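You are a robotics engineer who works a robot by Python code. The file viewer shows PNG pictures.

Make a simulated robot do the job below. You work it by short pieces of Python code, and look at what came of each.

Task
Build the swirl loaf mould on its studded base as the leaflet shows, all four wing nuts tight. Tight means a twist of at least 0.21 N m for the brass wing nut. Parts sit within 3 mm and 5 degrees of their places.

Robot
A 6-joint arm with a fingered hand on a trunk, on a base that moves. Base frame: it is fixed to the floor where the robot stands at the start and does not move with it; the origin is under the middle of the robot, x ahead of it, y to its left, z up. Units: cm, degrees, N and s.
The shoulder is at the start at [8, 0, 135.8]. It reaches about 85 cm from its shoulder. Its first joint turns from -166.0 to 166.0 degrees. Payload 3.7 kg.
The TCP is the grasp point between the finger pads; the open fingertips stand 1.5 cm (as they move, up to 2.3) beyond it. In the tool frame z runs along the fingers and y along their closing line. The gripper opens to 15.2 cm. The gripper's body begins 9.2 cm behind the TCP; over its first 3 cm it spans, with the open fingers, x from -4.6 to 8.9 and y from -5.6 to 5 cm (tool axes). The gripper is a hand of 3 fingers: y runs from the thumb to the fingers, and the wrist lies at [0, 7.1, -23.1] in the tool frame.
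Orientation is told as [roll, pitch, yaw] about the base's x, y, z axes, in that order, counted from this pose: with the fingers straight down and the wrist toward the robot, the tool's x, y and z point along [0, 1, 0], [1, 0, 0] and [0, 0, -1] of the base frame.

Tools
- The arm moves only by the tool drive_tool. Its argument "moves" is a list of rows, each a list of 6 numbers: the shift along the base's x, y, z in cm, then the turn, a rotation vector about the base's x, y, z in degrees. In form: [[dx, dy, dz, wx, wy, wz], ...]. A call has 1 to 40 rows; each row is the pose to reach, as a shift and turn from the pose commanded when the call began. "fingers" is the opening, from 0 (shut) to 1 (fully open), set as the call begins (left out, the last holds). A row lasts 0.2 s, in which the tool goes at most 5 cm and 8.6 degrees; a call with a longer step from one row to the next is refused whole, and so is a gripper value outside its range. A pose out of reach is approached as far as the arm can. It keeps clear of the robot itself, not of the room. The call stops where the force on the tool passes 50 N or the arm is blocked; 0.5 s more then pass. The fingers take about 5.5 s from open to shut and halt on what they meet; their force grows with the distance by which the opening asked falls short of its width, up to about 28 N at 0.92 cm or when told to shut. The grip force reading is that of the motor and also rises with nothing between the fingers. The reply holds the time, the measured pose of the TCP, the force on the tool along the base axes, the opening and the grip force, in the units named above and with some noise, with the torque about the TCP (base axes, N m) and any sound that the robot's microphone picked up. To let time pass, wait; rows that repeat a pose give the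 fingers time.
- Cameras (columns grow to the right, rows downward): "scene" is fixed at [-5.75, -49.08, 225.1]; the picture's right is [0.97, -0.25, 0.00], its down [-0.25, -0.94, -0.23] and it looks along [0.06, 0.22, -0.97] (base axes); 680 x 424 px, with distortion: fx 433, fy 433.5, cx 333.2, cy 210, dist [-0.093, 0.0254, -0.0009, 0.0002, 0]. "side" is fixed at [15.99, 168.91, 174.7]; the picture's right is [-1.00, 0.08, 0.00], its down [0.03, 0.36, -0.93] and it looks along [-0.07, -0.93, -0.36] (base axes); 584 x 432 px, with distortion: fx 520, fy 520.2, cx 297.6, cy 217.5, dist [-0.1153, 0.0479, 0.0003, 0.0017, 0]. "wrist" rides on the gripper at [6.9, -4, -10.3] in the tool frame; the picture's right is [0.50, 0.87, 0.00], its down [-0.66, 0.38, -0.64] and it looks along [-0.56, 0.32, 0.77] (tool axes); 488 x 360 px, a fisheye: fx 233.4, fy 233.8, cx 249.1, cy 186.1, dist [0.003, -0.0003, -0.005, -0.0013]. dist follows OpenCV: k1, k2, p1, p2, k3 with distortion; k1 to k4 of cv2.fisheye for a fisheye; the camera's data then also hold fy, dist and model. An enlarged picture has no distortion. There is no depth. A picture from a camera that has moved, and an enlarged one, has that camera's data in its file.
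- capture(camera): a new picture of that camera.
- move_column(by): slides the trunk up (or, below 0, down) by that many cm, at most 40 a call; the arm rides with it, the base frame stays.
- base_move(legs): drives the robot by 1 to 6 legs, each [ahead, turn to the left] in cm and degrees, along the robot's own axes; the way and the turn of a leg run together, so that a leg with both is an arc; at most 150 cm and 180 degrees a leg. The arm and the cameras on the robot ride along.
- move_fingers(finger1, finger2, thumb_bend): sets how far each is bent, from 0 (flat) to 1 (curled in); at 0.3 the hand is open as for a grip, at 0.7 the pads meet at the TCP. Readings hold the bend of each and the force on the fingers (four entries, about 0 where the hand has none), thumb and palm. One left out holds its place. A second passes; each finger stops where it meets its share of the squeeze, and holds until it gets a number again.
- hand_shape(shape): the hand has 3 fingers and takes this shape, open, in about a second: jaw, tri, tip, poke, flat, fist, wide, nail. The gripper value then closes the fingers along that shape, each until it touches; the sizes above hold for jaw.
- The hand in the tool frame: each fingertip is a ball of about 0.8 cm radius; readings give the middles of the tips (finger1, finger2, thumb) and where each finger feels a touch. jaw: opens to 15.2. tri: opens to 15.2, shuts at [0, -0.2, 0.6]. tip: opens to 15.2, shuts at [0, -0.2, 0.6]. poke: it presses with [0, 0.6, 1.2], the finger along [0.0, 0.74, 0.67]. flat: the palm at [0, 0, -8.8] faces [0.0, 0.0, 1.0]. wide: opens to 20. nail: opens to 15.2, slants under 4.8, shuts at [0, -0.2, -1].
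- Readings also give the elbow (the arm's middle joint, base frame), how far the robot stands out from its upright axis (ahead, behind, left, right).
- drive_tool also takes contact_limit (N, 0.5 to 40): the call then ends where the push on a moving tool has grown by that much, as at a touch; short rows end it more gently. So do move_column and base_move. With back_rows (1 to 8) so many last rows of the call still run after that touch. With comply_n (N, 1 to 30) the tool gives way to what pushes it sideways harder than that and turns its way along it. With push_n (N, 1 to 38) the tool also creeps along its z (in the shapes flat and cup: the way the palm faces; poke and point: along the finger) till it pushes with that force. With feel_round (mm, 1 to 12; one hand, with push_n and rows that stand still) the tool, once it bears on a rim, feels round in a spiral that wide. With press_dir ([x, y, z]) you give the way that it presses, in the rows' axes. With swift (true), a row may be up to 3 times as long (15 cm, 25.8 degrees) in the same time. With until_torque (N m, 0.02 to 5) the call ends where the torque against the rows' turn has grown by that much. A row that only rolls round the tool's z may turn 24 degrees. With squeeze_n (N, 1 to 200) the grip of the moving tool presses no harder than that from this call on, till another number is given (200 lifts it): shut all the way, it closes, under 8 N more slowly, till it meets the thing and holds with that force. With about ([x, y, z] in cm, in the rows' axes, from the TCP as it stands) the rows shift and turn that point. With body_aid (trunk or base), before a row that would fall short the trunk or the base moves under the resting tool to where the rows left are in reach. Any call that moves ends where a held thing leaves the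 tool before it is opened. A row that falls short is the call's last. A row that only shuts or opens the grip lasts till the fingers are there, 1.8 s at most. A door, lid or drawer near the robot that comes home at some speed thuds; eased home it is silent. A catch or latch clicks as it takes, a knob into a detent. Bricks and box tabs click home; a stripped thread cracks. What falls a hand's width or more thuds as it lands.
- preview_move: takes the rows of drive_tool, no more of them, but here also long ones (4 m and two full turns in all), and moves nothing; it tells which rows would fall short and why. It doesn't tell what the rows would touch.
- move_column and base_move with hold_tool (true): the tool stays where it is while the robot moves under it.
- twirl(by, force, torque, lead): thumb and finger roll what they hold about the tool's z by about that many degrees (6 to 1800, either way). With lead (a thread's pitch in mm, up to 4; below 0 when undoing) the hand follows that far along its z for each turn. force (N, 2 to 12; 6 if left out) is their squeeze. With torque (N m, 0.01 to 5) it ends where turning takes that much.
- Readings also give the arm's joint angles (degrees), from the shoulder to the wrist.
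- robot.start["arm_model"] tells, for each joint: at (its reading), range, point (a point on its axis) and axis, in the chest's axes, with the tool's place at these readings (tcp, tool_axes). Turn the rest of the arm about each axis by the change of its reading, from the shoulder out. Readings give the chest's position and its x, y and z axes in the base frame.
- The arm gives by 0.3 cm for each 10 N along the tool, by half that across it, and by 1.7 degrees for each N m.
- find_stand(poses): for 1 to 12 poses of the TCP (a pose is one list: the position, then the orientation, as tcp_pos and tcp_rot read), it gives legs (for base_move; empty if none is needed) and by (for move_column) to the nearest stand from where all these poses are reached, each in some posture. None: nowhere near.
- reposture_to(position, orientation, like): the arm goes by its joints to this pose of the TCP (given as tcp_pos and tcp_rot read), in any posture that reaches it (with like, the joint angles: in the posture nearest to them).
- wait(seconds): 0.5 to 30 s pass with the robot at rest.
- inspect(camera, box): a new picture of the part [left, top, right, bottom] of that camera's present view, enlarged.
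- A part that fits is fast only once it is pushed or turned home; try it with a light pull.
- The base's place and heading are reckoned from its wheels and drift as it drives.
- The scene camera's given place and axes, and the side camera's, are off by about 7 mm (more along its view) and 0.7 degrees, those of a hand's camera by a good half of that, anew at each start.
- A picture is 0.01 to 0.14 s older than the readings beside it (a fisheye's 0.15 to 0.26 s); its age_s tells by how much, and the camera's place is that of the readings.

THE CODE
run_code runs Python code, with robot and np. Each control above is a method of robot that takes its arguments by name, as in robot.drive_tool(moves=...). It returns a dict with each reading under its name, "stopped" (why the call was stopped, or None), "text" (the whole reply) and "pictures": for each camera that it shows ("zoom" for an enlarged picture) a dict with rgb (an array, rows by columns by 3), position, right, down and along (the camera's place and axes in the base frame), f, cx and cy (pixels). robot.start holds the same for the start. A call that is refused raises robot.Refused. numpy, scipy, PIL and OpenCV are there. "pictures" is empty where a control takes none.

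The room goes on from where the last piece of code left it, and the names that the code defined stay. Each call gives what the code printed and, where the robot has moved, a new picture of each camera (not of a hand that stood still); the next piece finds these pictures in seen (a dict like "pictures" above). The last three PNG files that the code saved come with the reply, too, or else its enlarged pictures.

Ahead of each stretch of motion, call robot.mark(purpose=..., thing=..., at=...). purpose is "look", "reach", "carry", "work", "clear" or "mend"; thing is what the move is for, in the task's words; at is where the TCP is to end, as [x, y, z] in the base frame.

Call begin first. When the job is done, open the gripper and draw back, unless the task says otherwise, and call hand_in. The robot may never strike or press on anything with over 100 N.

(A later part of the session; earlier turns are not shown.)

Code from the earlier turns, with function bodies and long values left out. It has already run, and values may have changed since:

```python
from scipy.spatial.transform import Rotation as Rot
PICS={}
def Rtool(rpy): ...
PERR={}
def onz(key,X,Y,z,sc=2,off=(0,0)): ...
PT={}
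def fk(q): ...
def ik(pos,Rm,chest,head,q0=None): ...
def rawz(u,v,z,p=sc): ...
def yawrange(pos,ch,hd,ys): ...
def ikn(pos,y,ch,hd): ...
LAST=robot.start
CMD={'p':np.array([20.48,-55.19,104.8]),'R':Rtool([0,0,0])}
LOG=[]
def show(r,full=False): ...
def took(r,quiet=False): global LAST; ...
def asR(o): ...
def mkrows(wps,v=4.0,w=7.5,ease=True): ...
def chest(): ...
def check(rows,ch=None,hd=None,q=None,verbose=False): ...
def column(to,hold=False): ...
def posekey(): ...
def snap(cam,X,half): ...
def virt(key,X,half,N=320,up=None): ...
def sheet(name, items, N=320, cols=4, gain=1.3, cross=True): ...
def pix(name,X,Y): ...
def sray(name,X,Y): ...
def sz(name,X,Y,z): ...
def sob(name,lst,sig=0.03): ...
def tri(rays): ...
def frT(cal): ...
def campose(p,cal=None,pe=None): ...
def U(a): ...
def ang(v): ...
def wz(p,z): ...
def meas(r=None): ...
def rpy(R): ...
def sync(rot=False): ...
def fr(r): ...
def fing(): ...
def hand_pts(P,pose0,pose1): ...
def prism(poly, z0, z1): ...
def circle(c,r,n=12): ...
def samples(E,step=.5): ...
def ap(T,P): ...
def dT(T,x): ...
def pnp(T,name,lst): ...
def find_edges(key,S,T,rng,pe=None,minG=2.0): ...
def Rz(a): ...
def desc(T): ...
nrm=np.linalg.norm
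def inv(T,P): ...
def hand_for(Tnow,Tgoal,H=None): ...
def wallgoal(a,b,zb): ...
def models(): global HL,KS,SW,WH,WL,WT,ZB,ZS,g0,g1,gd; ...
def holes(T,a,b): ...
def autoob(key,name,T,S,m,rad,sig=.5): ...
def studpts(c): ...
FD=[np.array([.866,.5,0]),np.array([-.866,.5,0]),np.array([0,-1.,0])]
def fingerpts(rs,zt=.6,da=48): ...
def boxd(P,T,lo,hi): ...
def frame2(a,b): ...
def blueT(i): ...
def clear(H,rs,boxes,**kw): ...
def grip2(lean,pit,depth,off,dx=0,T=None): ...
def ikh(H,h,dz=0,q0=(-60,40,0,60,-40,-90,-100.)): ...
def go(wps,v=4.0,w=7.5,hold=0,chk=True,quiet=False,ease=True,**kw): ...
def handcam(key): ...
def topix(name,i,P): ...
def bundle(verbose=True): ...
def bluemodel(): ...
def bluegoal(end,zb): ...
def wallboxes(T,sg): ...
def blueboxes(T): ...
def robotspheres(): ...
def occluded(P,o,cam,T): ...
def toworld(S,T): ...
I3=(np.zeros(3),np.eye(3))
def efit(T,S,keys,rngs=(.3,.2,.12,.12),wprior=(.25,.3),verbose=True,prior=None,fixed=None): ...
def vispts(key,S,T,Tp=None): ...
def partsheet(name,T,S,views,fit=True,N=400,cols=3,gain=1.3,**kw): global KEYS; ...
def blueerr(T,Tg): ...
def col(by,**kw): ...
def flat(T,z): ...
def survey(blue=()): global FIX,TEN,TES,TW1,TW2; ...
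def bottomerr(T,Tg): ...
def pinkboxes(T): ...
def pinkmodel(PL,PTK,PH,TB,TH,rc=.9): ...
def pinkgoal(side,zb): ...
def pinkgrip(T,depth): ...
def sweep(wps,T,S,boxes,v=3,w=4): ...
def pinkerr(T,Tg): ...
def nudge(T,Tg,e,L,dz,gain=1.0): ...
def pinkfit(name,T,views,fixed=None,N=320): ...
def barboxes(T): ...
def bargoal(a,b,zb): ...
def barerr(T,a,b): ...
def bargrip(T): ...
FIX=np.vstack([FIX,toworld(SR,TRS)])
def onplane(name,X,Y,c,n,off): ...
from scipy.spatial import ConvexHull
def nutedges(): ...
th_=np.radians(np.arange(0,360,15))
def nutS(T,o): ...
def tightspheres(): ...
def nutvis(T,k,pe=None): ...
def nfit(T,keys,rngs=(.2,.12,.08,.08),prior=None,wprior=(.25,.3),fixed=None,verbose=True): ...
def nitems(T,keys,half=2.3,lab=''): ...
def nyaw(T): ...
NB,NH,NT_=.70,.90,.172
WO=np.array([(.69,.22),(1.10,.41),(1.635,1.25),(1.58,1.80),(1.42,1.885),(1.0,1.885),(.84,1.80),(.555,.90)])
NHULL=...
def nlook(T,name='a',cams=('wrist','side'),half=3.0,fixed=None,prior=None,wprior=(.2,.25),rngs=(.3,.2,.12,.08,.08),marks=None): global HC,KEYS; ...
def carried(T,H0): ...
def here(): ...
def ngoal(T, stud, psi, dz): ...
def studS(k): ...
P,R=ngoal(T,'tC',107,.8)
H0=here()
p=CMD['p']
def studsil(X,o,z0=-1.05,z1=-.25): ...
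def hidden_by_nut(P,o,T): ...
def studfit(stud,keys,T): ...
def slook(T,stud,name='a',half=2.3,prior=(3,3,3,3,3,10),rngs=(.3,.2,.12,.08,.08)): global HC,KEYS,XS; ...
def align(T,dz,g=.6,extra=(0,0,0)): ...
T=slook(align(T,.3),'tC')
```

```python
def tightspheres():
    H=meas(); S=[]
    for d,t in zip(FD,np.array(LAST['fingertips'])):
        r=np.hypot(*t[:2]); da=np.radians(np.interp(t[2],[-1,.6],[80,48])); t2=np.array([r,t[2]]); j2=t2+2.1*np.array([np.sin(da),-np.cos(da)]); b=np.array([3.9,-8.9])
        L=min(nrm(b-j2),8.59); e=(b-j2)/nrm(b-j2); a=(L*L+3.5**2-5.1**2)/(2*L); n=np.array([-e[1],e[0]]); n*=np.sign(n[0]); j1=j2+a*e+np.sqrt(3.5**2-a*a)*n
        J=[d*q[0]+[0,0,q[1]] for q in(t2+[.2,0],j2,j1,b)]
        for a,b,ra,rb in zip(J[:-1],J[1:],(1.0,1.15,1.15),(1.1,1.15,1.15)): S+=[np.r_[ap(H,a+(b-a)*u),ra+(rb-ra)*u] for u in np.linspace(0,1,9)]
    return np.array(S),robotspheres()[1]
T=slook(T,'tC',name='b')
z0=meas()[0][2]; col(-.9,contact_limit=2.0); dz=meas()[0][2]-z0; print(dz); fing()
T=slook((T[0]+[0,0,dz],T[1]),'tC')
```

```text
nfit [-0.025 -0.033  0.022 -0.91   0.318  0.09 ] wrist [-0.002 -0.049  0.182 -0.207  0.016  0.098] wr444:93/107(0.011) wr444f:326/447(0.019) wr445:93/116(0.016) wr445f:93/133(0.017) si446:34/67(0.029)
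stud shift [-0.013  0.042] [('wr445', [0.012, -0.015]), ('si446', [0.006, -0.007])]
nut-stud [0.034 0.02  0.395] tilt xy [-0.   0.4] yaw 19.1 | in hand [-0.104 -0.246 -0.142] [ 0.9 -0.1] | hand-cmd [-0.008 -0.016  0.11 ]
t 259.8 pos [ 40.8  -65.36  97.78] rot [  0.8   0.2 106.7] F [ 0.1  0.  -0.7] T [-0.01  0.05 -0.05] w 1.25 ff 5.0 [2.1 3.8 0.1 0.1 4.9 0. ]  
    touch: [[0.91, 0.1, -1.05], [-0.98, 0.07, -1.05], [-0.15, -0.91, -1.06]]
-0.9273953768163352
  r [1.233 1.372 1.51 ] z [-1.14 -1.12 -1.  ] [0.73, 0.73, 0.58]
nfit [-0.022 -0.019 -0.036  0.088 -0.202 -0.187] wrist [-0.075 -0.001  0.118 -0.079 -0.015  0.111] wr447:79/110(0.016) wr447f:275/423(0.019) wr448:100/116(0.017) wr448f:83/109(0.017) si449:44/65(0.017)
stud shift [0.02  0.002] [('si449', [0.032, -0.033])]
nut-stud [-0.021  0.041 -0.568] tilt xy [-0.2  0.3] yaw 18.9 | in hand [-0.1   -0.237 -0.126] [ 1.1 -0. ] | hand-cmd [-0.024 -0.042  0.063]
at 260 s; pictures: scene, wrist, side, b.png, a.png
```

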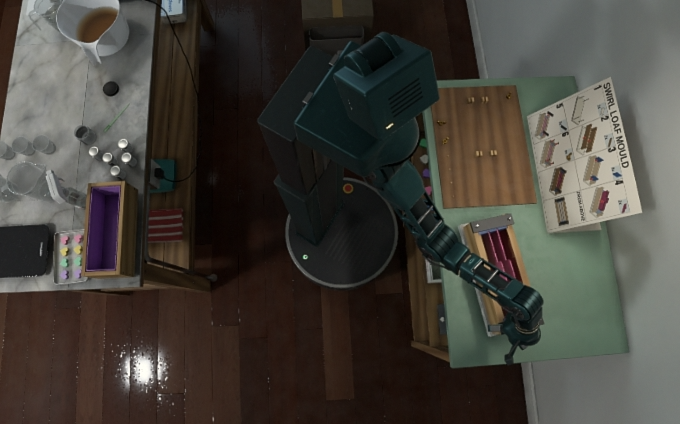

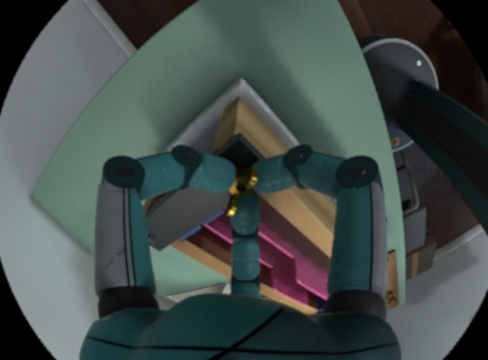

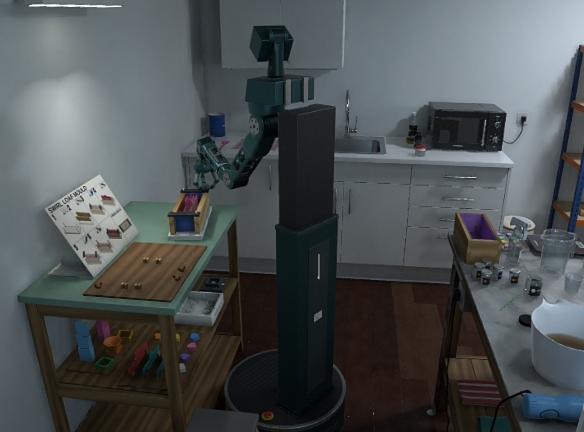

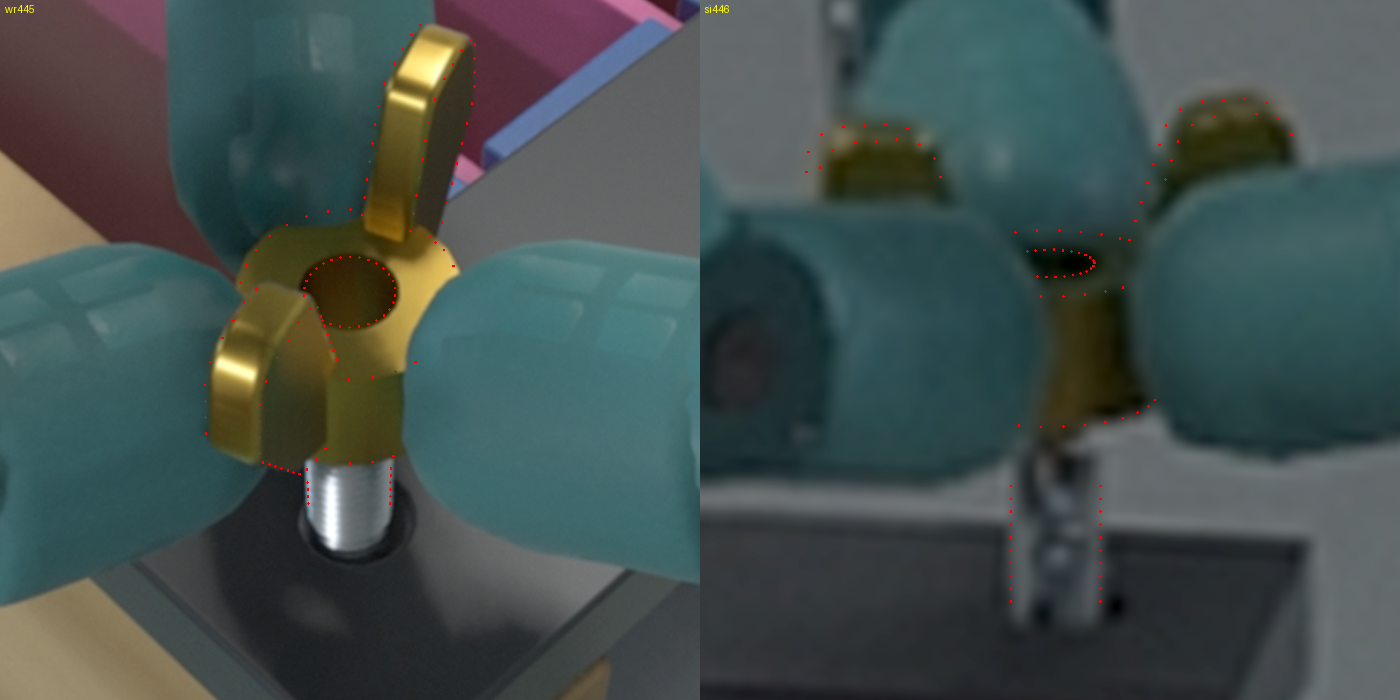

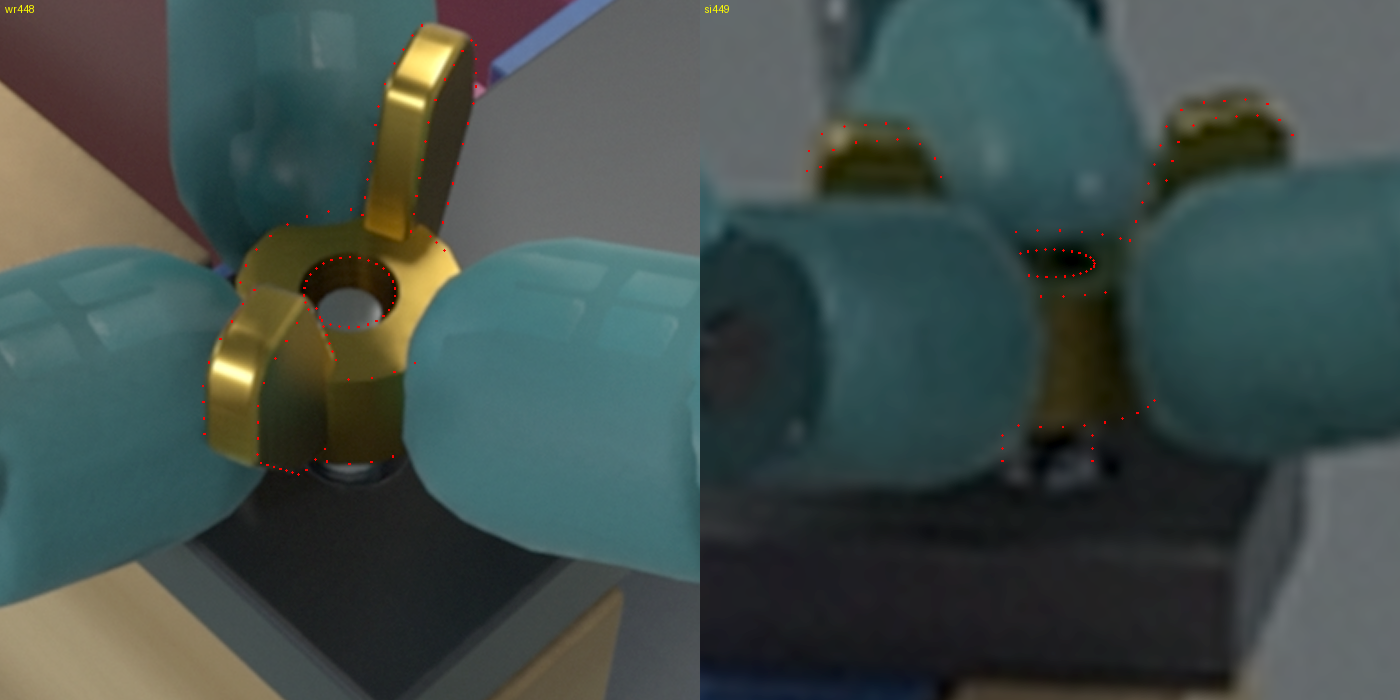

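```python
z0=meas()[0][2]; col(-.55,contact_limit=2.0); dz=meas()[0][2]-z0; print(dz); fing()
T=slook((T[0]+[0,0,dz],T[1]),'tC')
```

```text
t 260.9 pos [ 41.04 -65.35  97.56] rot [  0.7   0.4 106.8] F [ 0.5 -0.4  0.9] T [-0.01  0.   -0.03] w 1.32 ff 5.3 [1.9 3.8 0.  0.1 5.1 0. ] STOP the force on the tool changed by as much as was asked; the commanded pose is now the measured one
    touch: [[0.91, 0.08, -1.07], [-0.86, 0.07, -1.04], [-0.25, -0.9, -1.21]]
    stopped: the force on the tool changed by as much as was asked; the commanded pose is now the measured one
-0.22704546733990583
  r [1.233 1.372 1.54 ] z [-1.14 -1.12 -1.13] [0.73, 0.73, 0.58]
nfit [-0.017 -0.014  0.117  0.109  0.258  0.207] wrist [-0.089  0.058  0.133  0.044 -0.006 -0.036] wr450:88/107(0.012) wr450f:272/402(0.017) wr451:97/114(0.016) wr451f:70/107(0.022) si452:40/68(0.025)
stud shift [0. 0.] []
nut-stud [-0.018  0.029 -0.678] tilt xy [0.  0.2] yaw 19.1 | in hand [-0.083 -0.25  -0.229] [ 0.7 -0.2] | hand-cmd [-0.135 -0.093  0.125]
at 261 s; pictures: scene, wrist, side, a.png
```

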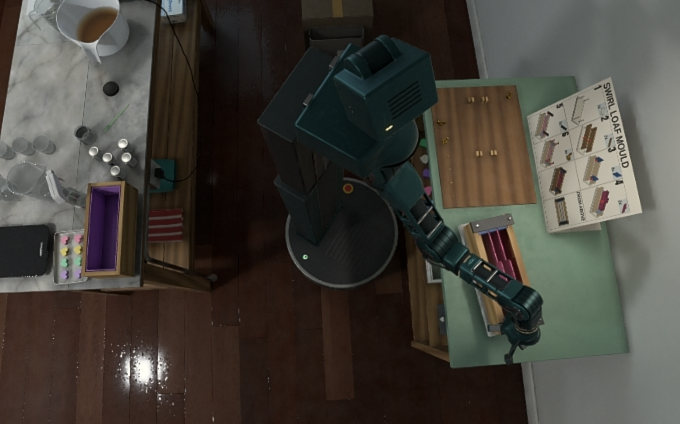

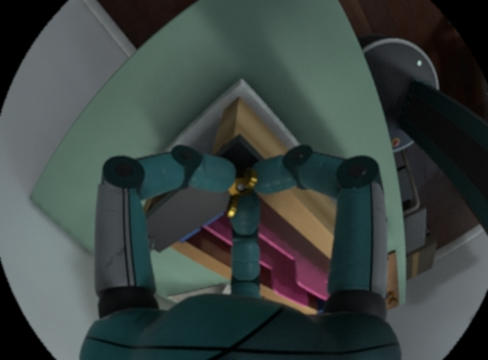

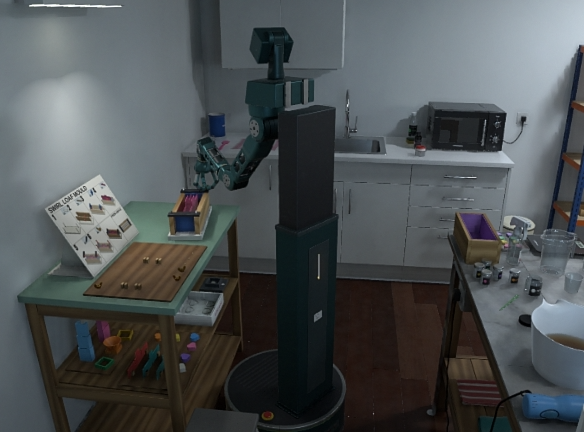

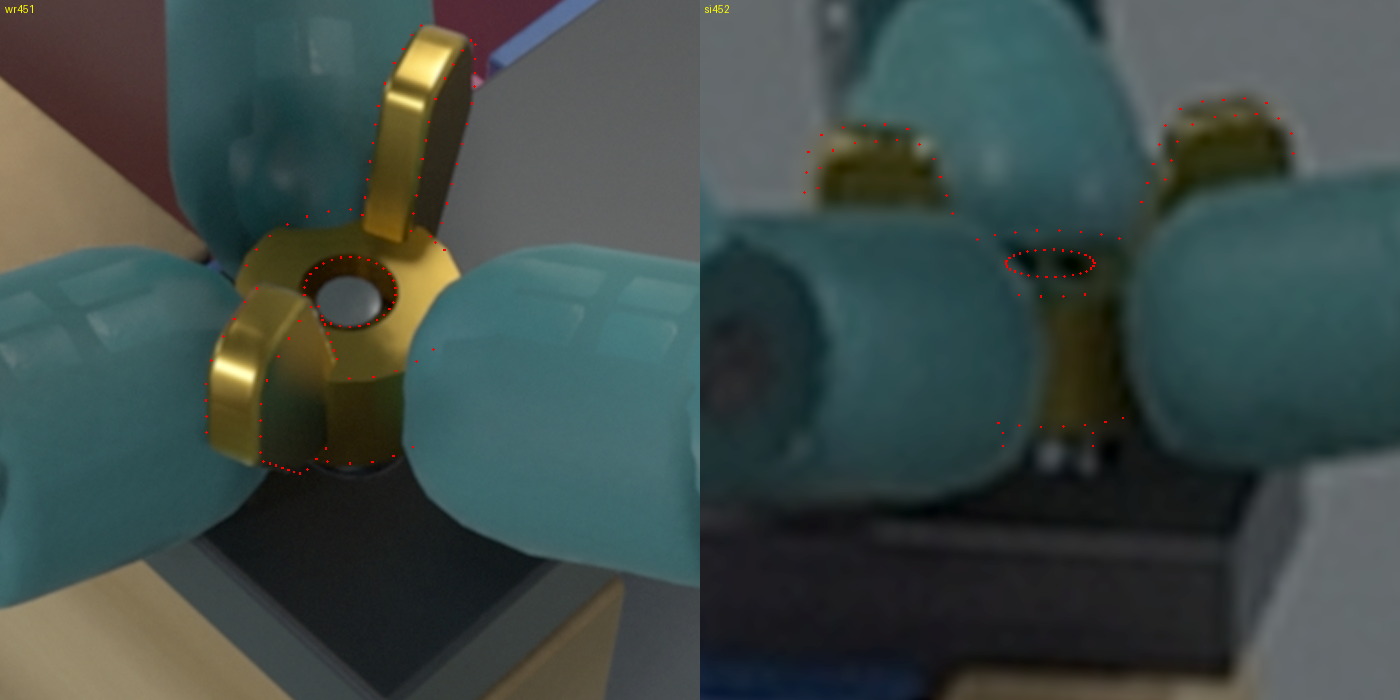

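```python
def turn(deg,c,dz=0,w=8,hold=0,ease=True,**kw):
    n=max(1,int(np.ceil(abs(deg)/10))); p0,R0=here()
    return go([(c+Rz(deg*i/n)@(p0-c)+[0,0,dz*i/n],Rz(deg*i/n)@R0) for i in range(1,n+1)],w=w,hold=hold,ease=ease,**kw)
robot.mark(purpose='work',thing='brass wing nut',at=CMD['p'].round(2).tolist())
cax=ap(here(),inv(HC,T[0])); print(cax,CMD['p'])
turn(-90,cax,dz=-.04,w=7.5,hold=3,until_torque=.15,contact_limit=8); fing()
T=slook((T[0],Rz(rpy(meas()[1])[2]-106.8)@T[1]),'tC')
```

```text
[ 41.197 -65.572  97.847] [ 41.043 -65.359  97.617]
  j3 min 36 j5 min -108 j6 -162..-77 elbow z min 111
t 264.6 pos [ 41.39 -65.43  97.65] rot [ 0.6  0.3 16.9] F [-2.4  2.1  0.8] T [-0.03  0.01  0.04] w 1.25 ff 4.8 [1.3 3.9 0.1 0.1 5.8 0. ]  
    mean force: [-2.12, 1.32, 0.62]
    touch: [[0.51, 0.18, -0.97], [-1.09, 0.1, -1.05], [-0.08, -0.94, -1.01]]
    joints allow a turn about the tool's z of: [10.0, -90.0]
  dev [-0.059 -0.015  0.064] [-0.027 -0.023 -0.184]
  r [1.315 1.331 1.69 ] z [-1.01 -1.08 -0.94] [0.73, 0.73, 0.58]
nfit [ 0.034 -0.068 -0.075 -1.422 -1.032  2.188] wrist [-0.065  0.061  0.055 -0.002 -0.138 -0.033] wr453:84/118(0.021) wr453f:185/244(0.016) wr454:100/123(0.014) wr454f:44/67(0.021) si455:44/71(0.025)
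stud shift [0. 0.] []
nut-stud [ 0.016 -0.039 -0.753] tilt xy [-0.9  1.4] yaw -68.7 | in hand [-0.123 -0.264 -0.125] [ 2.1 -0.6] | hand-cmd [-0.098 -0.121  0.195]
at 265 s; pictures: scene, wrist, side, a.png
```

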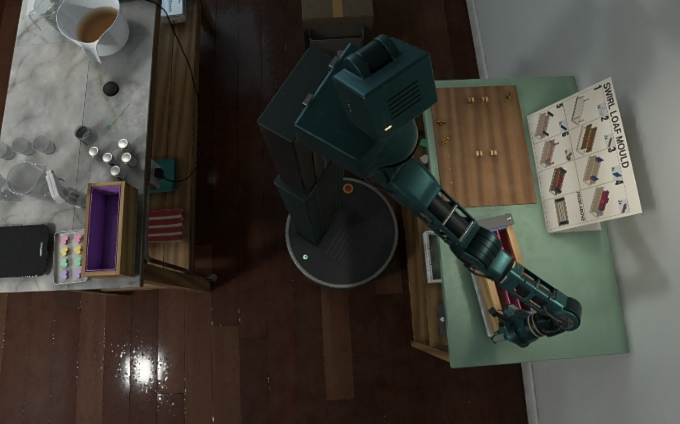

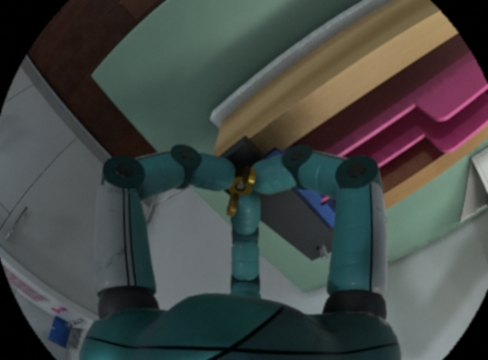

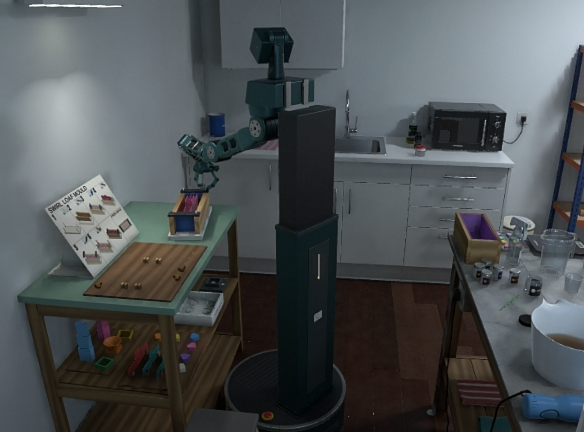

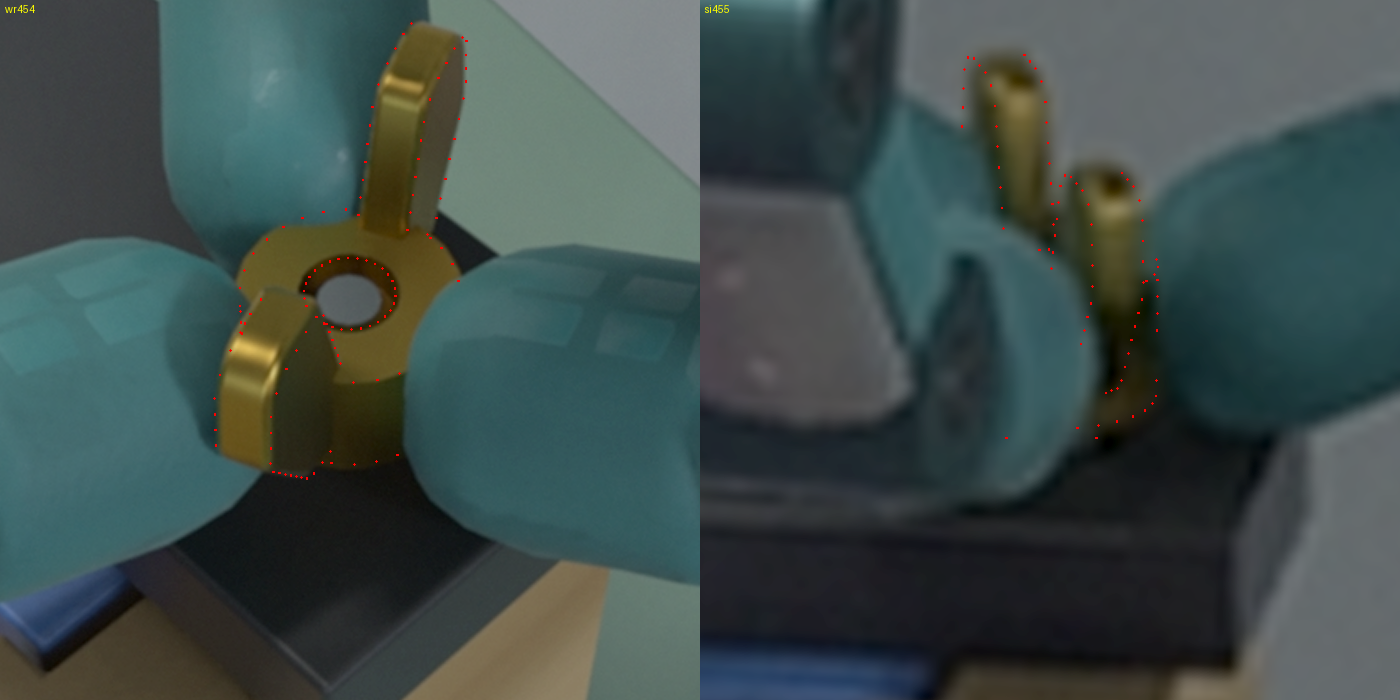

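```python
def wingpts():
    P=[]
    from matplotlib.path import Path
    return P
poly=np.vstack([WO,WO[:1]]); Eq2=ConvexHull(WO).equations
gp=[(r,z) for r in np.arange(.5,1.7,.06) for z in np.arange(.2,1.95,.06) if (Eq2[:,:2]@[r,z]+Eq2[:,2]).max()<0]+[tuple(a+(b-a)*u) for a,b in zip(poly[:-1],poly[1:]) for u in np.linspace(0,1,10)]
WP=np.array([(r,f*NT_,z) for r,z in gp for f in(1,-1)]); BP=np.array([[NB*np.cos(t),NB*np.sin(t),NH] for t in th_]+[[.2*np.cos(t),.2*np.sin(t),1.1] for t in th_])
def fdist(P,tip,az,R,da=48):
    e=U(az)*np.sin(np.radians(da))+[0,0,np.cos(np.radians(da))]; dn=U(az)*np.cos(np.radians(da))-[0,0,np.sin(np.radians(da))]; best=None
    for a,L,r_ in((tip,3.,R),(tip+dn*.45-e*.3,3.,.42)):
        t=np.clip((P-a)@e,0,L); V=P-a-t[:,None]*e; d=nrm(V,axis=1)-r_; i=d.argmin()
        if best is None or d[i]<best[0]: best=(d[i],P[i],V[i]/nrm(V[i]))
    return best
for R_,rho,h_ in((.65,1.65,1.45),(.85,1.65,1.45),(.65,1.9,1.6),(.85,1.4,1.3)):
    out=[]
    for az in range(0,360,30):
        tip=np.array([rho,0,h_])
        for lead in range(5,130):
            d,P,n=fdist(WP@Rz(-lead).T,tip,az,R_)
            if d>0: break
        out.append('%d:%d/%.1f/%.1f/%.1f/%.2f'%(az,lead,-np.cross(P,n)[2],n[2],fdist(WP@Rz(180-lead).T,tip,az,R_)[0],fdist(BP,tip,az,R_)[0]))
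    print(R_,rho,h_,' '.join(out))
```

```text
0.65 1.65 1.45 0:30/1.4/0.0/1.5/0.45 30:30/1.4/0.0/1.5/0.45 60:30/1.4/0.0/1.5/0.45 90:30/1.4/0.0/1.5/0.45 120:30/1.4/0.0/1.2/0.43 150:30/1.2/0.0/0.6/0.25 180:50/0.8/-0.4/0.6/0.17 210:90/0.5/-0.7/0.8/0.25 240:73/1.1/-0.6/1.2/0.43 270:49/1.3/-0.4/1.4/0.45 300:37/1.5/-0.1/1.5/0.45 330:30/1.6/-0.0/1.5/0.45
0.85 1.65 1.45 0:39/1.3/0.0/1.3/0.25 30:39/1.3/0.0/1.3/0.25 60:39/1.3/0.0/1.3/0.25 90:39/1.3/0.0/1.3/0.25 120:39/1.3/0.0/0.9/0.25 150:43/0.9/-0.1/0.5/0.22 180:65/0.7/-0.4/0.4/0.17 210:90/0.5/-0.7/0.6/0.22 240:76/0.9/-0.6/0.9/0.25 270:58/1.3/-0.4/1.1/0.25 300:45/1.5/-0.2/1.2/0.25 330:39/1.3/0.0/1.3/0.25
0.65 1.9 1.6 0:26/1.5/0.0/1.8/0.74 30:26/1.5/0.0/1.8/0.74 60:26/1.5/0.0/1.8/0.74 90:26/1.5/0.0/1.8/0.74 120:26/1.5/0.0/1.6/0.71 150:26/1.6/0.0/0.9/0.54 180:39/0.8/-0.3/0.8/0.45 210:68/0.7/-0.7/1.3/0.54 240:57/1.1/-0.6/1.6/0.71 270:37/1.2/-0.4/1.7/0.74 300:28/1.3/-0.1/1.8/0.74 330:26/1.5/0.0/1.8/0.74
0.85 1.4 1.3 0:47/1.0/-0.0/0.9/-0.04 30:47/1.0/-0.0/0.9/-0.04 60:47/1.0/-0.0/0.9/-0.04 90:47/1.0/-0.0/0.9/-0.04 120:47/1.0/-0.0/0.6/-0.04 150:54/0.8/-0.1/0.1/-0.06 180:78/0.5/-0.3/0.2/-0.10 210:119/0.5/-0.7/0.1/-0.06 240:94/0.9/-0.5/0.5/-0.04 270:70/1.3/-0.4/0.7/-0.04 300:53/1.5/-0.1/0.9/-0.04 330:47/1.0/-0.0/0.9/-0.04
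at 265 s; pictures: none, as the robot has not moved
```

```python
def leadof(tip,az,R_):
    lo,hi=2,135
    ds=[(l,fdist(WP@Rz(-l).T,tip,az,R_)[0]) for l in range(0,136,5)]; neg=[l for l,d in ds if d<0]
    if not neg: return None
    lo=neg[-1]; hi=lo+5
    for _ in range(8):
        m=(lo+hi)/2
        if fdist(WP@Rz(-m).T,tip,az,R_)[0]<0: lo=m
        else: hi=m
    return hi
for rho,h_ in((1.65,1.45),(1.85,1.6),(1.5,1.9),(1.75,1.9),(2.0,1.9),(1.5,2.2),(1.75,2.2)):
  for R_ in(.65,.85):
    out=[];tip=np.array([rho,0,h_])
    for az in range(0,360,20):
        l=leadof(tip,az,R_); rate=1+(leadof(tip,az+3,R_)-leadof(tip,az-3,R_))/6
        d,P,n=fdist(WP@Rz(-l).T,tip,az,R_); v=np.array([0,-rho,0])-rate*np.cross([0,0,-1],P); v-=n*(v@n); f=n+v/nrm(v)
        out.append('%.1f'%(-np.cross(P,f/nrm(f))[2]))
    print(rho,h_,R_,' '.join(out))
```

```text
1.65 1.45 0.65 1.1 1.1 1.1 1.1 1.1 1.1 1.1 1.1 0.7 0.4 -0.2 0.6 1.0 1.5 1.4 1.5 1.4 1.1
1.65 1.45 0.85 1.0 1.0 1.0 1.0 1.0 1.0 1.0 1.0 0.5 0.2 0.1 0.5 0.8 1.1 1.3 1.4 1.3 1.0
1.85 1.6 0.65 1.3 1.3 1.3 1.3 1.3 1.3 1.3 1.3 1.0 0.4 0.3 0.7 1.2 1.6 1.5 1.5 1.4 1.3
1.85 1.6 0.85 1.2 1.2 1.2 1.2 1.2 1.2 1.2 1.2 0.7 0.5 0.3 0.7 0.8 1.2 1.4 1.4 1.3 1.2
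1.5 1.9 0.65 1.0 1.0 1.0 1.0 1.0 1.0 1.0 1.0 0.9 0.4 0.2 0.3 0.7 1.2 1.4 1.1 1.1 1.0
1.5 1.9 0.85 0.9 0.9 0.9 0.9 0.9 0.9 0.9 0.9 0.7 0.5 0.3 0.3 0.7 0.8 1.0 1.0 0.9 0.9
1.75 1.9 0.65 1.2 1.2 1.2 1.2 1.2 1.2 1.2 1.2 1.1 0.6 0.4 0.6 0.9 1.4 1.3 1.3 1.3 1.2
1.75 1.9 0.85 1.1 1.1 1.1 1.1 1.1 1.1 1.1 1.1 0.9 0.6 0.5 0.6 0.9 1.1 1.2 1.2 1.2 1.1
2.0 1.9 0.65 1.5 1.5 1.5 1.5 1.5 1.5 1.5 1.5 1.4 0.7 0.6 0.7 1.3 1.4 1.5 1.5 1.5 1.5
2.0 1.9 0.85 1.4 1.4 1.4 1.4 1.4 1.4 1.4 1.4 1.1 0.8 0.7 0.7 1.1 1.3 1.4 1.4 1.4 1.4
1.5 2.2 0.65 0.9 0.9 0.9 0.9 0.9 0.9 0.9 0.9 0.9 0.6 0.4 0.5 0.7 0.9 1.3 1.3 0.9 0.9
1.5 2.2 0.85 0.9 0.9 0.9 0.9 0.9 0.9 0.9 0.9 0.9 0.7 0.6 0.5 0.7 0.8 0.9 0.9 0.9 0.9
1.75 2.2 0.65 1.2 1.2 1.2 1.2 1.2 1.2 1.2 1.2 1.2 0.8 0.7 0.7 0.9 1.3 1.5 1.2 1.2 1.2
1.75 2.2 0.85 1.1 1.1 1.1 1.1 1.1 1.1 1.1 1.1 1.1 0.9 0.8 0.7 0.9 1.0 1.1 1.1 1.1 1.1
at 265 s; pictures: none, as the robot has not moved
```

```python
def bend(r): return round(.3+(8.4-r)/19,3)
def orbit_pt(X,zb,link,phi,rho=1.8):
    # wanted middle of the working fingertip at azimuth phi round the stud
    return np.r_[(X+rho*U(phi)-.25*U(link-10))[:2],zb+1.8-.17*np.cos(np.radians(link-10-phi))]
def release_to(X,zb,W,psi,f,off,side=1):
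    link=psi+(60,-60,180)[f]; g=W+90; g=g+180*np.round((link-g)/180)
    R=Rtool([0,0,psi]); P=orbit_pt(X,zb,link,g,2.4)-R@(FD[f]*2.8+[0,0,.6])-off
    p=CMD['p']; up=np.r_[p[:2],zb+2.15-off[2]]
    rows=mkrows([(up,None),(P,R)],v=1.0,w=7.8); assert check(rows)
    rows=np.vstack([np.zeros((2,6)),rows,rows[-1]])
    took(robot.drive_tool(moves=rows.round(4).tolist(),fingers=fr(2.3))); CMD['p']=P; CMD['R']=R
    if LAST['stopped']: sync(True); raise RuntimeError('stopped')
    return link,g
X=PT['tC']+[0,.02,0]; zb=97.88; OFF=np.array([-.05,-.05,.1])
LINK,PHI=release_to(X,zb,nyaw(T),95,1,OFF); fing()
took(robot.move_fingers(finger1=bend(2.8),finger2=bend(2.8))); fing()
def olook(T,stud,name='a',scan=True,cams=('wrist','side')):
    # nut on its stud: search the wing angle, then fit height and angle
    global KEYS,HC
    c=np.r_[PT[stud][:2],T[0][2]+.6]; kw=snap('wrist',c,7); KEYS=ks=[snap(k,c,3.3) for k in cams]; T0=(np.r_[PT[stud][:2],T[0][2]],Rz(nyaw(T)))
    pr=[.04,.04,.3,.3,.3,15]
    if scan:
        sc=[]
        for w in range(0,180,12):
            T1=nfit((T0[0],Rz(w)),ks,rngs=(.2,.1),prior=pr,wprior=(.3,.2),verbose=False); sc.append((nfit.score,nyaw(T1)))
        sc.sort(reverse=True); T0=(T0[0],Rz(sc[0][1])); print([(int(a),round(b)) for a,b in sc[:4]])
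    T=nfit(T0,[kw]+ks,rngs=(.25,.15,.1,.07),prior=pr,wprior=(.3,.3),fixed=FIX)
    sheet(name,nitems(T,ks,3.0),N=700 if len(ks)<3 else 520,cols=3,cross=False); HC=handcam(ks[0])
    print('nut z %.3f'%T[0][2],'dxy',(T[0]-PT[stud])[:2],'W %.1f'%(nyaw(T)%180),'| hand-cmd',HC[0]-CMD['p']); return T
T=olook(T,'tC')
```

```text
j3 min 37 j5 min -112 j6 -155..-77 elbow z min 113
t 270.7 pos [ 40.71 -66.55  99.97] rot [ 0.1  0.2 95. ] F [-0.3  0.7 -0.2] T [-0.01 -0.01  0.01] w 2.85 ff 0.1 [0.  0.  0.1 0.  0.  0. ]  
    joints allow a turn about the tool's z of: [90.0, -10.0]
  r [2.296 2.387 2.431] z [-0.93 -1.03 -0.98] [0.68, 0.68, 0.53]
t 272.0 pos [ 40.69 -66.55  99.96] rot [ 0.1  0.3 94.7] F [-0.4  0.2 -0.4] T [-0.04  0.03 -0.05] w 2.03 ff 0.1 [0.1 0.  0.  0.  0.1 0. ]  
    mean force: [0.01, 0.14, 0.01]
  r [1.764 1.746 2.431] z [-0.7  -0.67 -0.98] [0.7, 0.7, 0.54]
[(193, 111), (176, 112), (135, 96), (124, 83)]
nfit [-0.012  0.043  0.048 -0.153 -0.067  0.072] wrist [-0.121 -0.002  0.07  -0.243  0.024 -0.057] wr456:72/104(0.020) wr456f:321/411(0.016) wr457:102/108(0.017) wr457f:114/153(0.012) si458:98/122(0.018)
nut z 97.945 dxy [-0.012  0.043] W 111.1 | hand-cmd [-0.17  -0.102  0.167]
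at 272 s; pictures: scene, wrist, side, a.png
```

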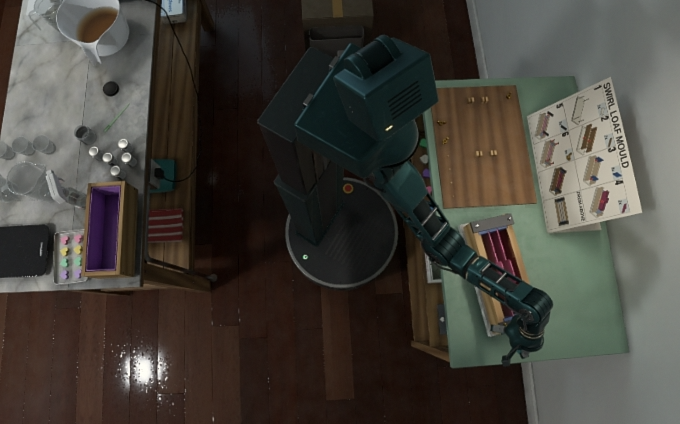

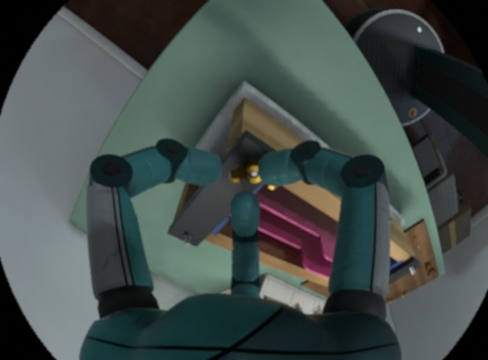

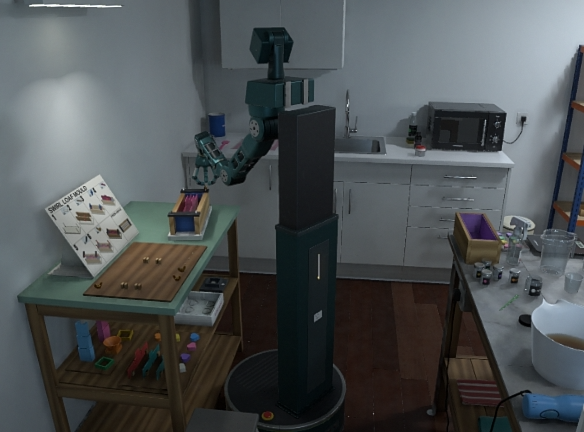

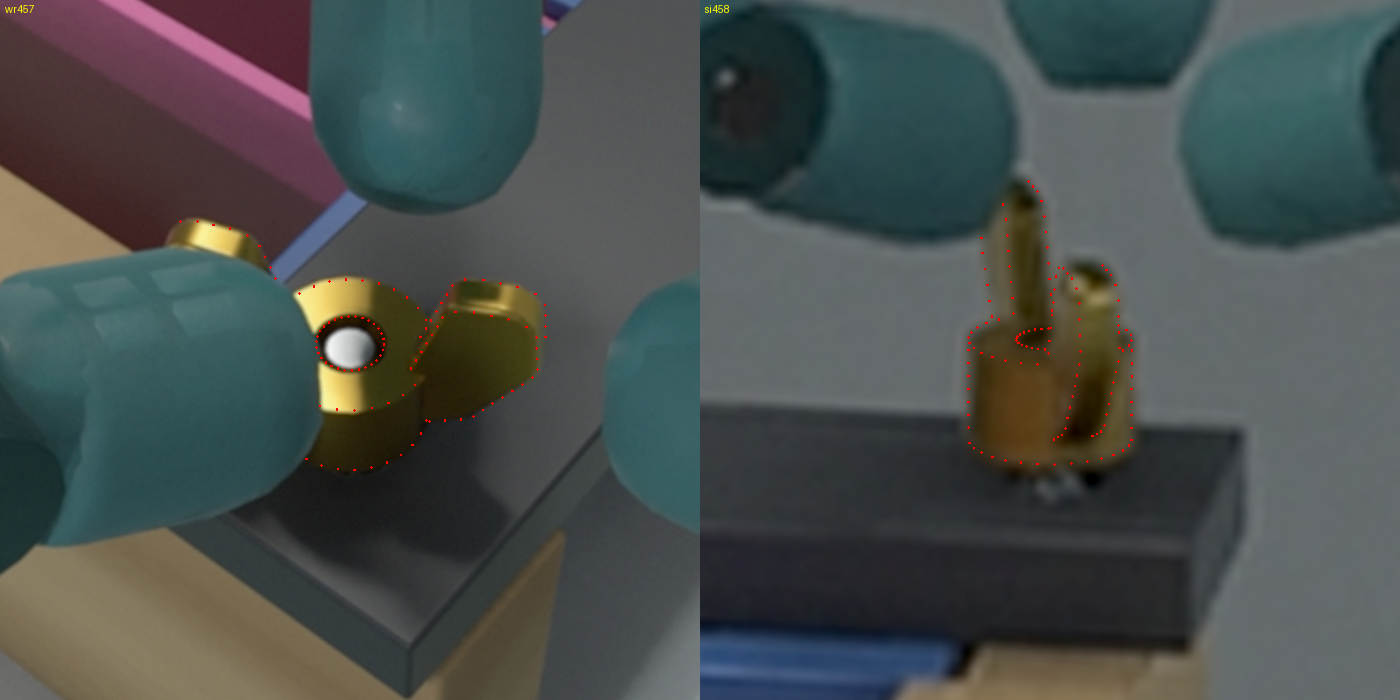

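```python
print(LAST['text']); r=robot.capture(camera='side'); print(r['text'])
H=meas(); sheet('tips',[('','side',ap(H,(0,0,-3)),7.5)],N=800,cols=2,gain=1.9)
for r in LOG:
    if 55<r['clock']<62 or 108<r['clock']<113 or 133<r['clock']<139 or 158<r['clock']<175: print(r['clock'],r['bend'],np.hypot(*np.array(r['fingertips'])[:,:2].T).round(2),np.array(r['fingertips'])[:,2],r['finger_force'])
```

```text
clock: 272.0
tcp_pos: [40.69, -66.55, 99.96]
tcp_rot: [0.1, 0.3, 94.7]
force: [-0.4, 0.2, -0.4]
mean force: [0.01, 0.14, 0.01]
wrist_torque: [-0.04, 0.03, -0.05]
gripper_width: 2.03
finger_force: 0.1
shape: fingers
bend: [0.7, 0.7, 0.54]
finger forces: [0.1, 0.0, 0.0, 0.0, 0.1, 0.0]
fingertips: [[1.54, 0.86, -0.7], [-1.52, 0.86, -0.67], [-0.05, -2.43, -0.98]]
joint angles: [10.1, 40.2, 0.0, 80.0, -18.5, -84.2, -154.8]
elbow: [26.22, -38.97, 113.38]
trunk travel left (down, up): [-73.0, 11.0]
robot x, y, heading: [6.9, -13.23, -45.7]
stands out: [68.5, 26.8, 30.4, 30.4]
chest position: [7.09, -13.01, 136.74]
chest axes: [[0.6966, -0.7175, -0.0001], [0.7175, 0.6966, 0.0], [0.0, -0.0001, 1.0]]
taken
55.1 [0.6, 0.6, 0.6] [2.68 2.78 2.68] [0.63 0.65 0.56] 0.1
56.1 [0.6, 0.6, 0.6] [2.68 2.78 2.68] [0.63 0.65 0.56] 0.0
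56.6 [0.59, 0.59, 0.59] [2.9  2.99 2.94] [0.7  0.62 0.58] 0.0
59.3 [0.59, 0.59, 0.59] [2.9  3.03 2.94] [0.61 0.61 0.58] 0.1
60.6 [0.61, 0.64, 0.62] [2.13 1.95 2.29] [0.94 0.58 0.59] 7.1
61.9 [0.61, 0.65, 0.65] [2.35 1.78 2.18] [0.97 0.68 0.87] 9.0
109.9 [0.66, 0.66, 0.6] [1.64 1.56 2.72] [0.56 0.59 0.53] 0.0
111.0 [0.66, 0.66, 0.6] [1.64 1.56 2.72] [0.56 0.59 0.53] 0.0
112.3 [0.69, 0.7, 0.68] [0.92 0.96 2.01] [0.66 0.67 1.11] 6.6
133.3 [0.63, 0.63, 0.63] [2.2  2.18 2.18] [0.56 0.51 0.59] 0.1
134.6 [0.69, 0.68, 0.68] [1.03 1.18 1.17] [0.45 0.68 0.53] 2.0
135.9 [0.69, 0.7, 0.69] [1.14 0.76 0.91] [0.5  0.64 0.62] 5.0
137.1 [0.68, 0.7, 0.7] [1.23 0.76 0.7 ] [0.55 0.64 0.59] 4.6
138.4 [0.68, 0.7, 0.7] [1.18 0.92 0.74] [0.6  0.48 0.54] 6.2
159.4 [0.64, 0.64, 0.63] [1.96 1.96 1.99] [0.62 0.63 0.59] 0.0
160.3 [0.64, 0.64, 0.63] [1.96 1.96 1.99] [0.62 0.63 0.59] 0.0
161.6 [0.71, 0.67, 0.69] [0.92 1.29 1.11] [0.24 0.67 0.71] 4.7
162.8 [0.71, 0.68, 0.68] [0.96 1.14 1.  ] [0.09 0.7  0.61] 5.5
163.6 [0.71, 0.7, 0.7] [0.98 0.96 0.81] [0.18 0.65 0.67] 7.8
164.9 [0.69, 0.7, 0.7] [1.22 0.82 0.86] [0.53 0.58 0.63] 2.8
165.9 [0.68, 0.7, 0.7] [1.27 0.81 0.9 ] [0.58 0.49 0.55] 1.8
166.7 [0.67, 0.7, 0.7] [1.34 0.85 0.92] [0.79 0.59 0.63] 1.5
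168.4 [0.66, 0.71, 0.7] [1.37 0.64 0.92] [0.92 0.5  0.63] 0.8
169.7 [0.67, 0.7, 0.7] [1.23 0.75 0.76] [0.87 0.64 0.58] 3.4
170.9 [0.67, 0.7, 0.7] [1.19 0.84 0.72] [0.97 0.53 0.64] 5.2
172.1 [0.65, 0.67, 0.66] [1.65 1.46 1.54] [0.73 0.66 0.61] 0.1
173.4 [0.69, 0.69, 0.68] [1.05 1.1  1.19] [0.48 0.69 0.53] 4.4
174.2 [0.69, 0.7, 0.7] [1.18 0.86 0.82] [0.62 0.51 0.78] 7.2
at 272 s; pictures: tips.png
```

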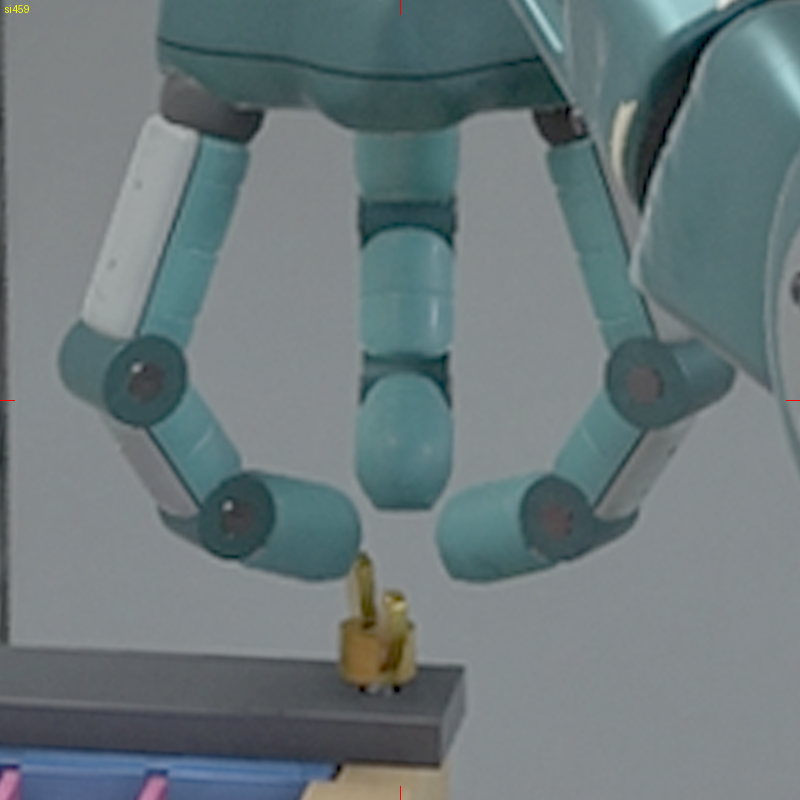

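```python
go([(CMD['p'],None)],squeeze_n=200,chk=False); fing()
took(robot.move_fingers(finger1=bend(2.8),finger2=bend(2.8))); fing()
```

```text
t 272.7 pos [ 40.69 -66.55  99.96] rot [ 0.1  0.3 94.7] F [-0.3 -0.4  0.9] T [ 0.02 -0.02  0.02] w 2.83 ff 0.0 [0.  0.  0.  0.  0.  0.1]  
    mean force: [-0.1, -0.26, 0.17]
    joints allow a turn about the tool's z of: [90.0, -10.0]
  dev [-0.126 -0.06  -0.013] [-0.225  0.027 -0.292]
  r [2.403 2.468 2.431] z [ 0.3   0.25 -0.98] [0.63, 0.63, 0.53]
t 273.6 pos [ 40.69 -66.55  99.96] rot [ 0.1  0.3 94.7] F [ 0.6 -0.2  0.7] T [-0.01  0.01 -0.01] w 3.31 ff 0.0 [0.1 0.  0.1 0.  0.  0. ]  
    mean force: [0.07, 0.09, -0.22]
  r [2.813 2.845 2.431] z [ 0.6   0.62 -0.98] [0.59, 0.59, 0.5]
at 274 s; pictures: scene, wrist, side
```

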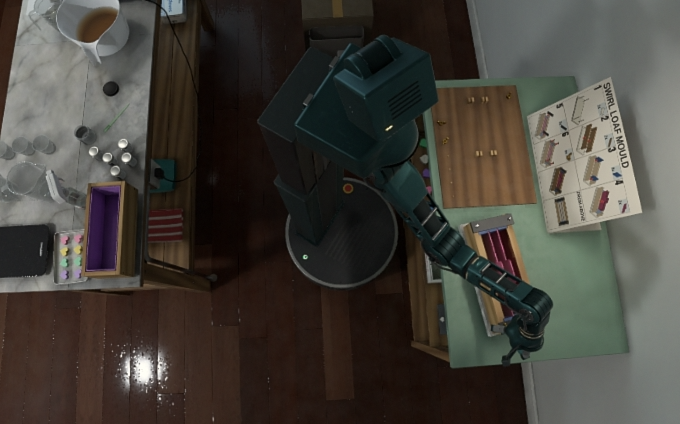

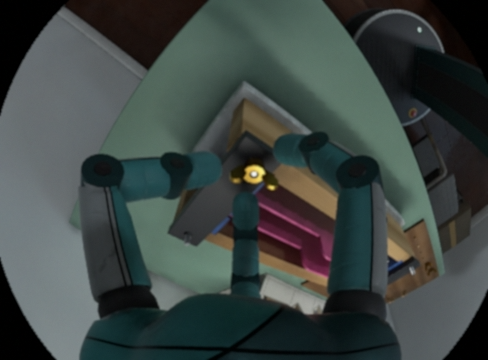

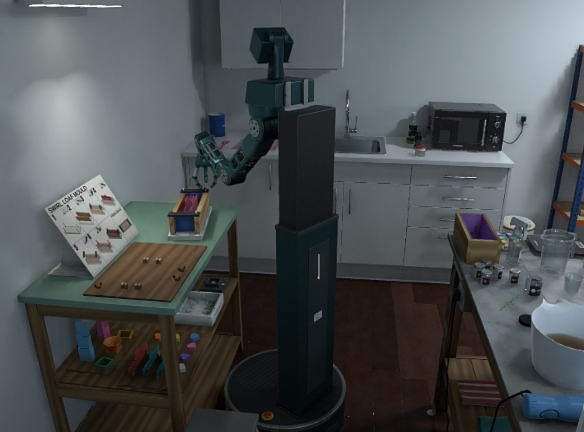

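```python
T=olook(T,'tC',name='b',scan=False)
def orbit(deg,f,step=24,lim=4,hold=3):
    global PHI,zb
    n=int(np.ceil(deg/step)); tip=CMD['R']@(FD[f]*2.82+[0,0,.6]); A=np.arange(1,n+1)*deg/n
    P=np.array([orbit_pt(X,zb-a/3600,LINK,PHI-a)-tip-OFF for a in A]); rows=np.c_[P-CMD['p'],np.zeros((n,3))]; assert check(rows)
    rows=np.vstack([rows]+[rows[-1]]*hold); r=took(robot.drive_tool(moves=rows.round(4).tolist(),contact_limit=lim))
    if r['stopped']:
        import re; sync(); k=min(n,int(re.search(r'row (\d+)',r['stopped']).group(1))); v=CMD['p']+tip+OFF-(X-.25*U(LINK-10))
        a=PHI-np.degrees(np.arctan2(v[1],v[0])); deg=a+360*np.round((A[k-1]-a)/360)
    else: CMD['p']=P[-1]
    PHI-=deg; zb-=deg/3600; print('  went %.0f, phi %.0f zb %.2f'%(deg,PHI,zb)); return r['stopped']
OFF=np.array([-.06,-.06,.12]); zb=97.9
orbit(415,1); fing(); T=olook(T,'tC')
```

```text
nfit [-0.013  0.059 -0.001 -0.265  0.09  -0.391] wrist [-0.121  0.008  0.072 -0.259  0.025 -0.073] wr460:106/153(0.019) wr460f:313/418(0.017) wr461:139/154(0.012) wr461f:125/169(0.013) si462:99/129(0.015)
nut z 97.944 dxy [-0.013  0.059] W 110.7 | hand-cmd [-0.168 -0.098  0.168]
  j3 min 75 j5 min -87 j6 -160..-155 elbow z min 111
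t 278.7 pos [ 39.74 -65.88  99.93] rot [ 0.   0.3 94.7] F [ 0.1 -0.8  0.6] T [-0.04 -0.01 -0.02] w 3.31 ff 0.1 [0.1 0.  0.  0.1 0.  0. ] STOP stopped in row 16: the force on the tool changed by as much as was asked; the commanded pose now lies on the row's line, as far along as the tool got
    joints allow a turn about the tool's z of: [80.0, -10.0]
    stopped in row 16: the force on the tool changed by as much as was asked; the commanded pose now lies on the row's line, as far along as the tool got
  went 329, phi -308 zb 97.81
  r [2.813 2.637 2.431] z [ 0.6   0.68 -0.98] [0.59, 0.6, 0.5]
[(168, 12), (136, 21), (134, 35), (131, -1)]
nfit [ 0.     0.044 -0.052 -0.21  -0.526 -0.173] wrist [ 0.002  0.012  0.119 -0.193  0.083  0.064] wr463:93/137(0.020) wr463f:323/455(0.018) wr464:120/140(0.016) wr464f:120/181(0.017) si465:52/76(0.018)
nut z 97.892 dxy [0.    0.044] W 11.6 | hand-cmd [-0.033 -0.058  0.171]
at 279 s; pictures: scene, wrist, side, b.png, a.png
```

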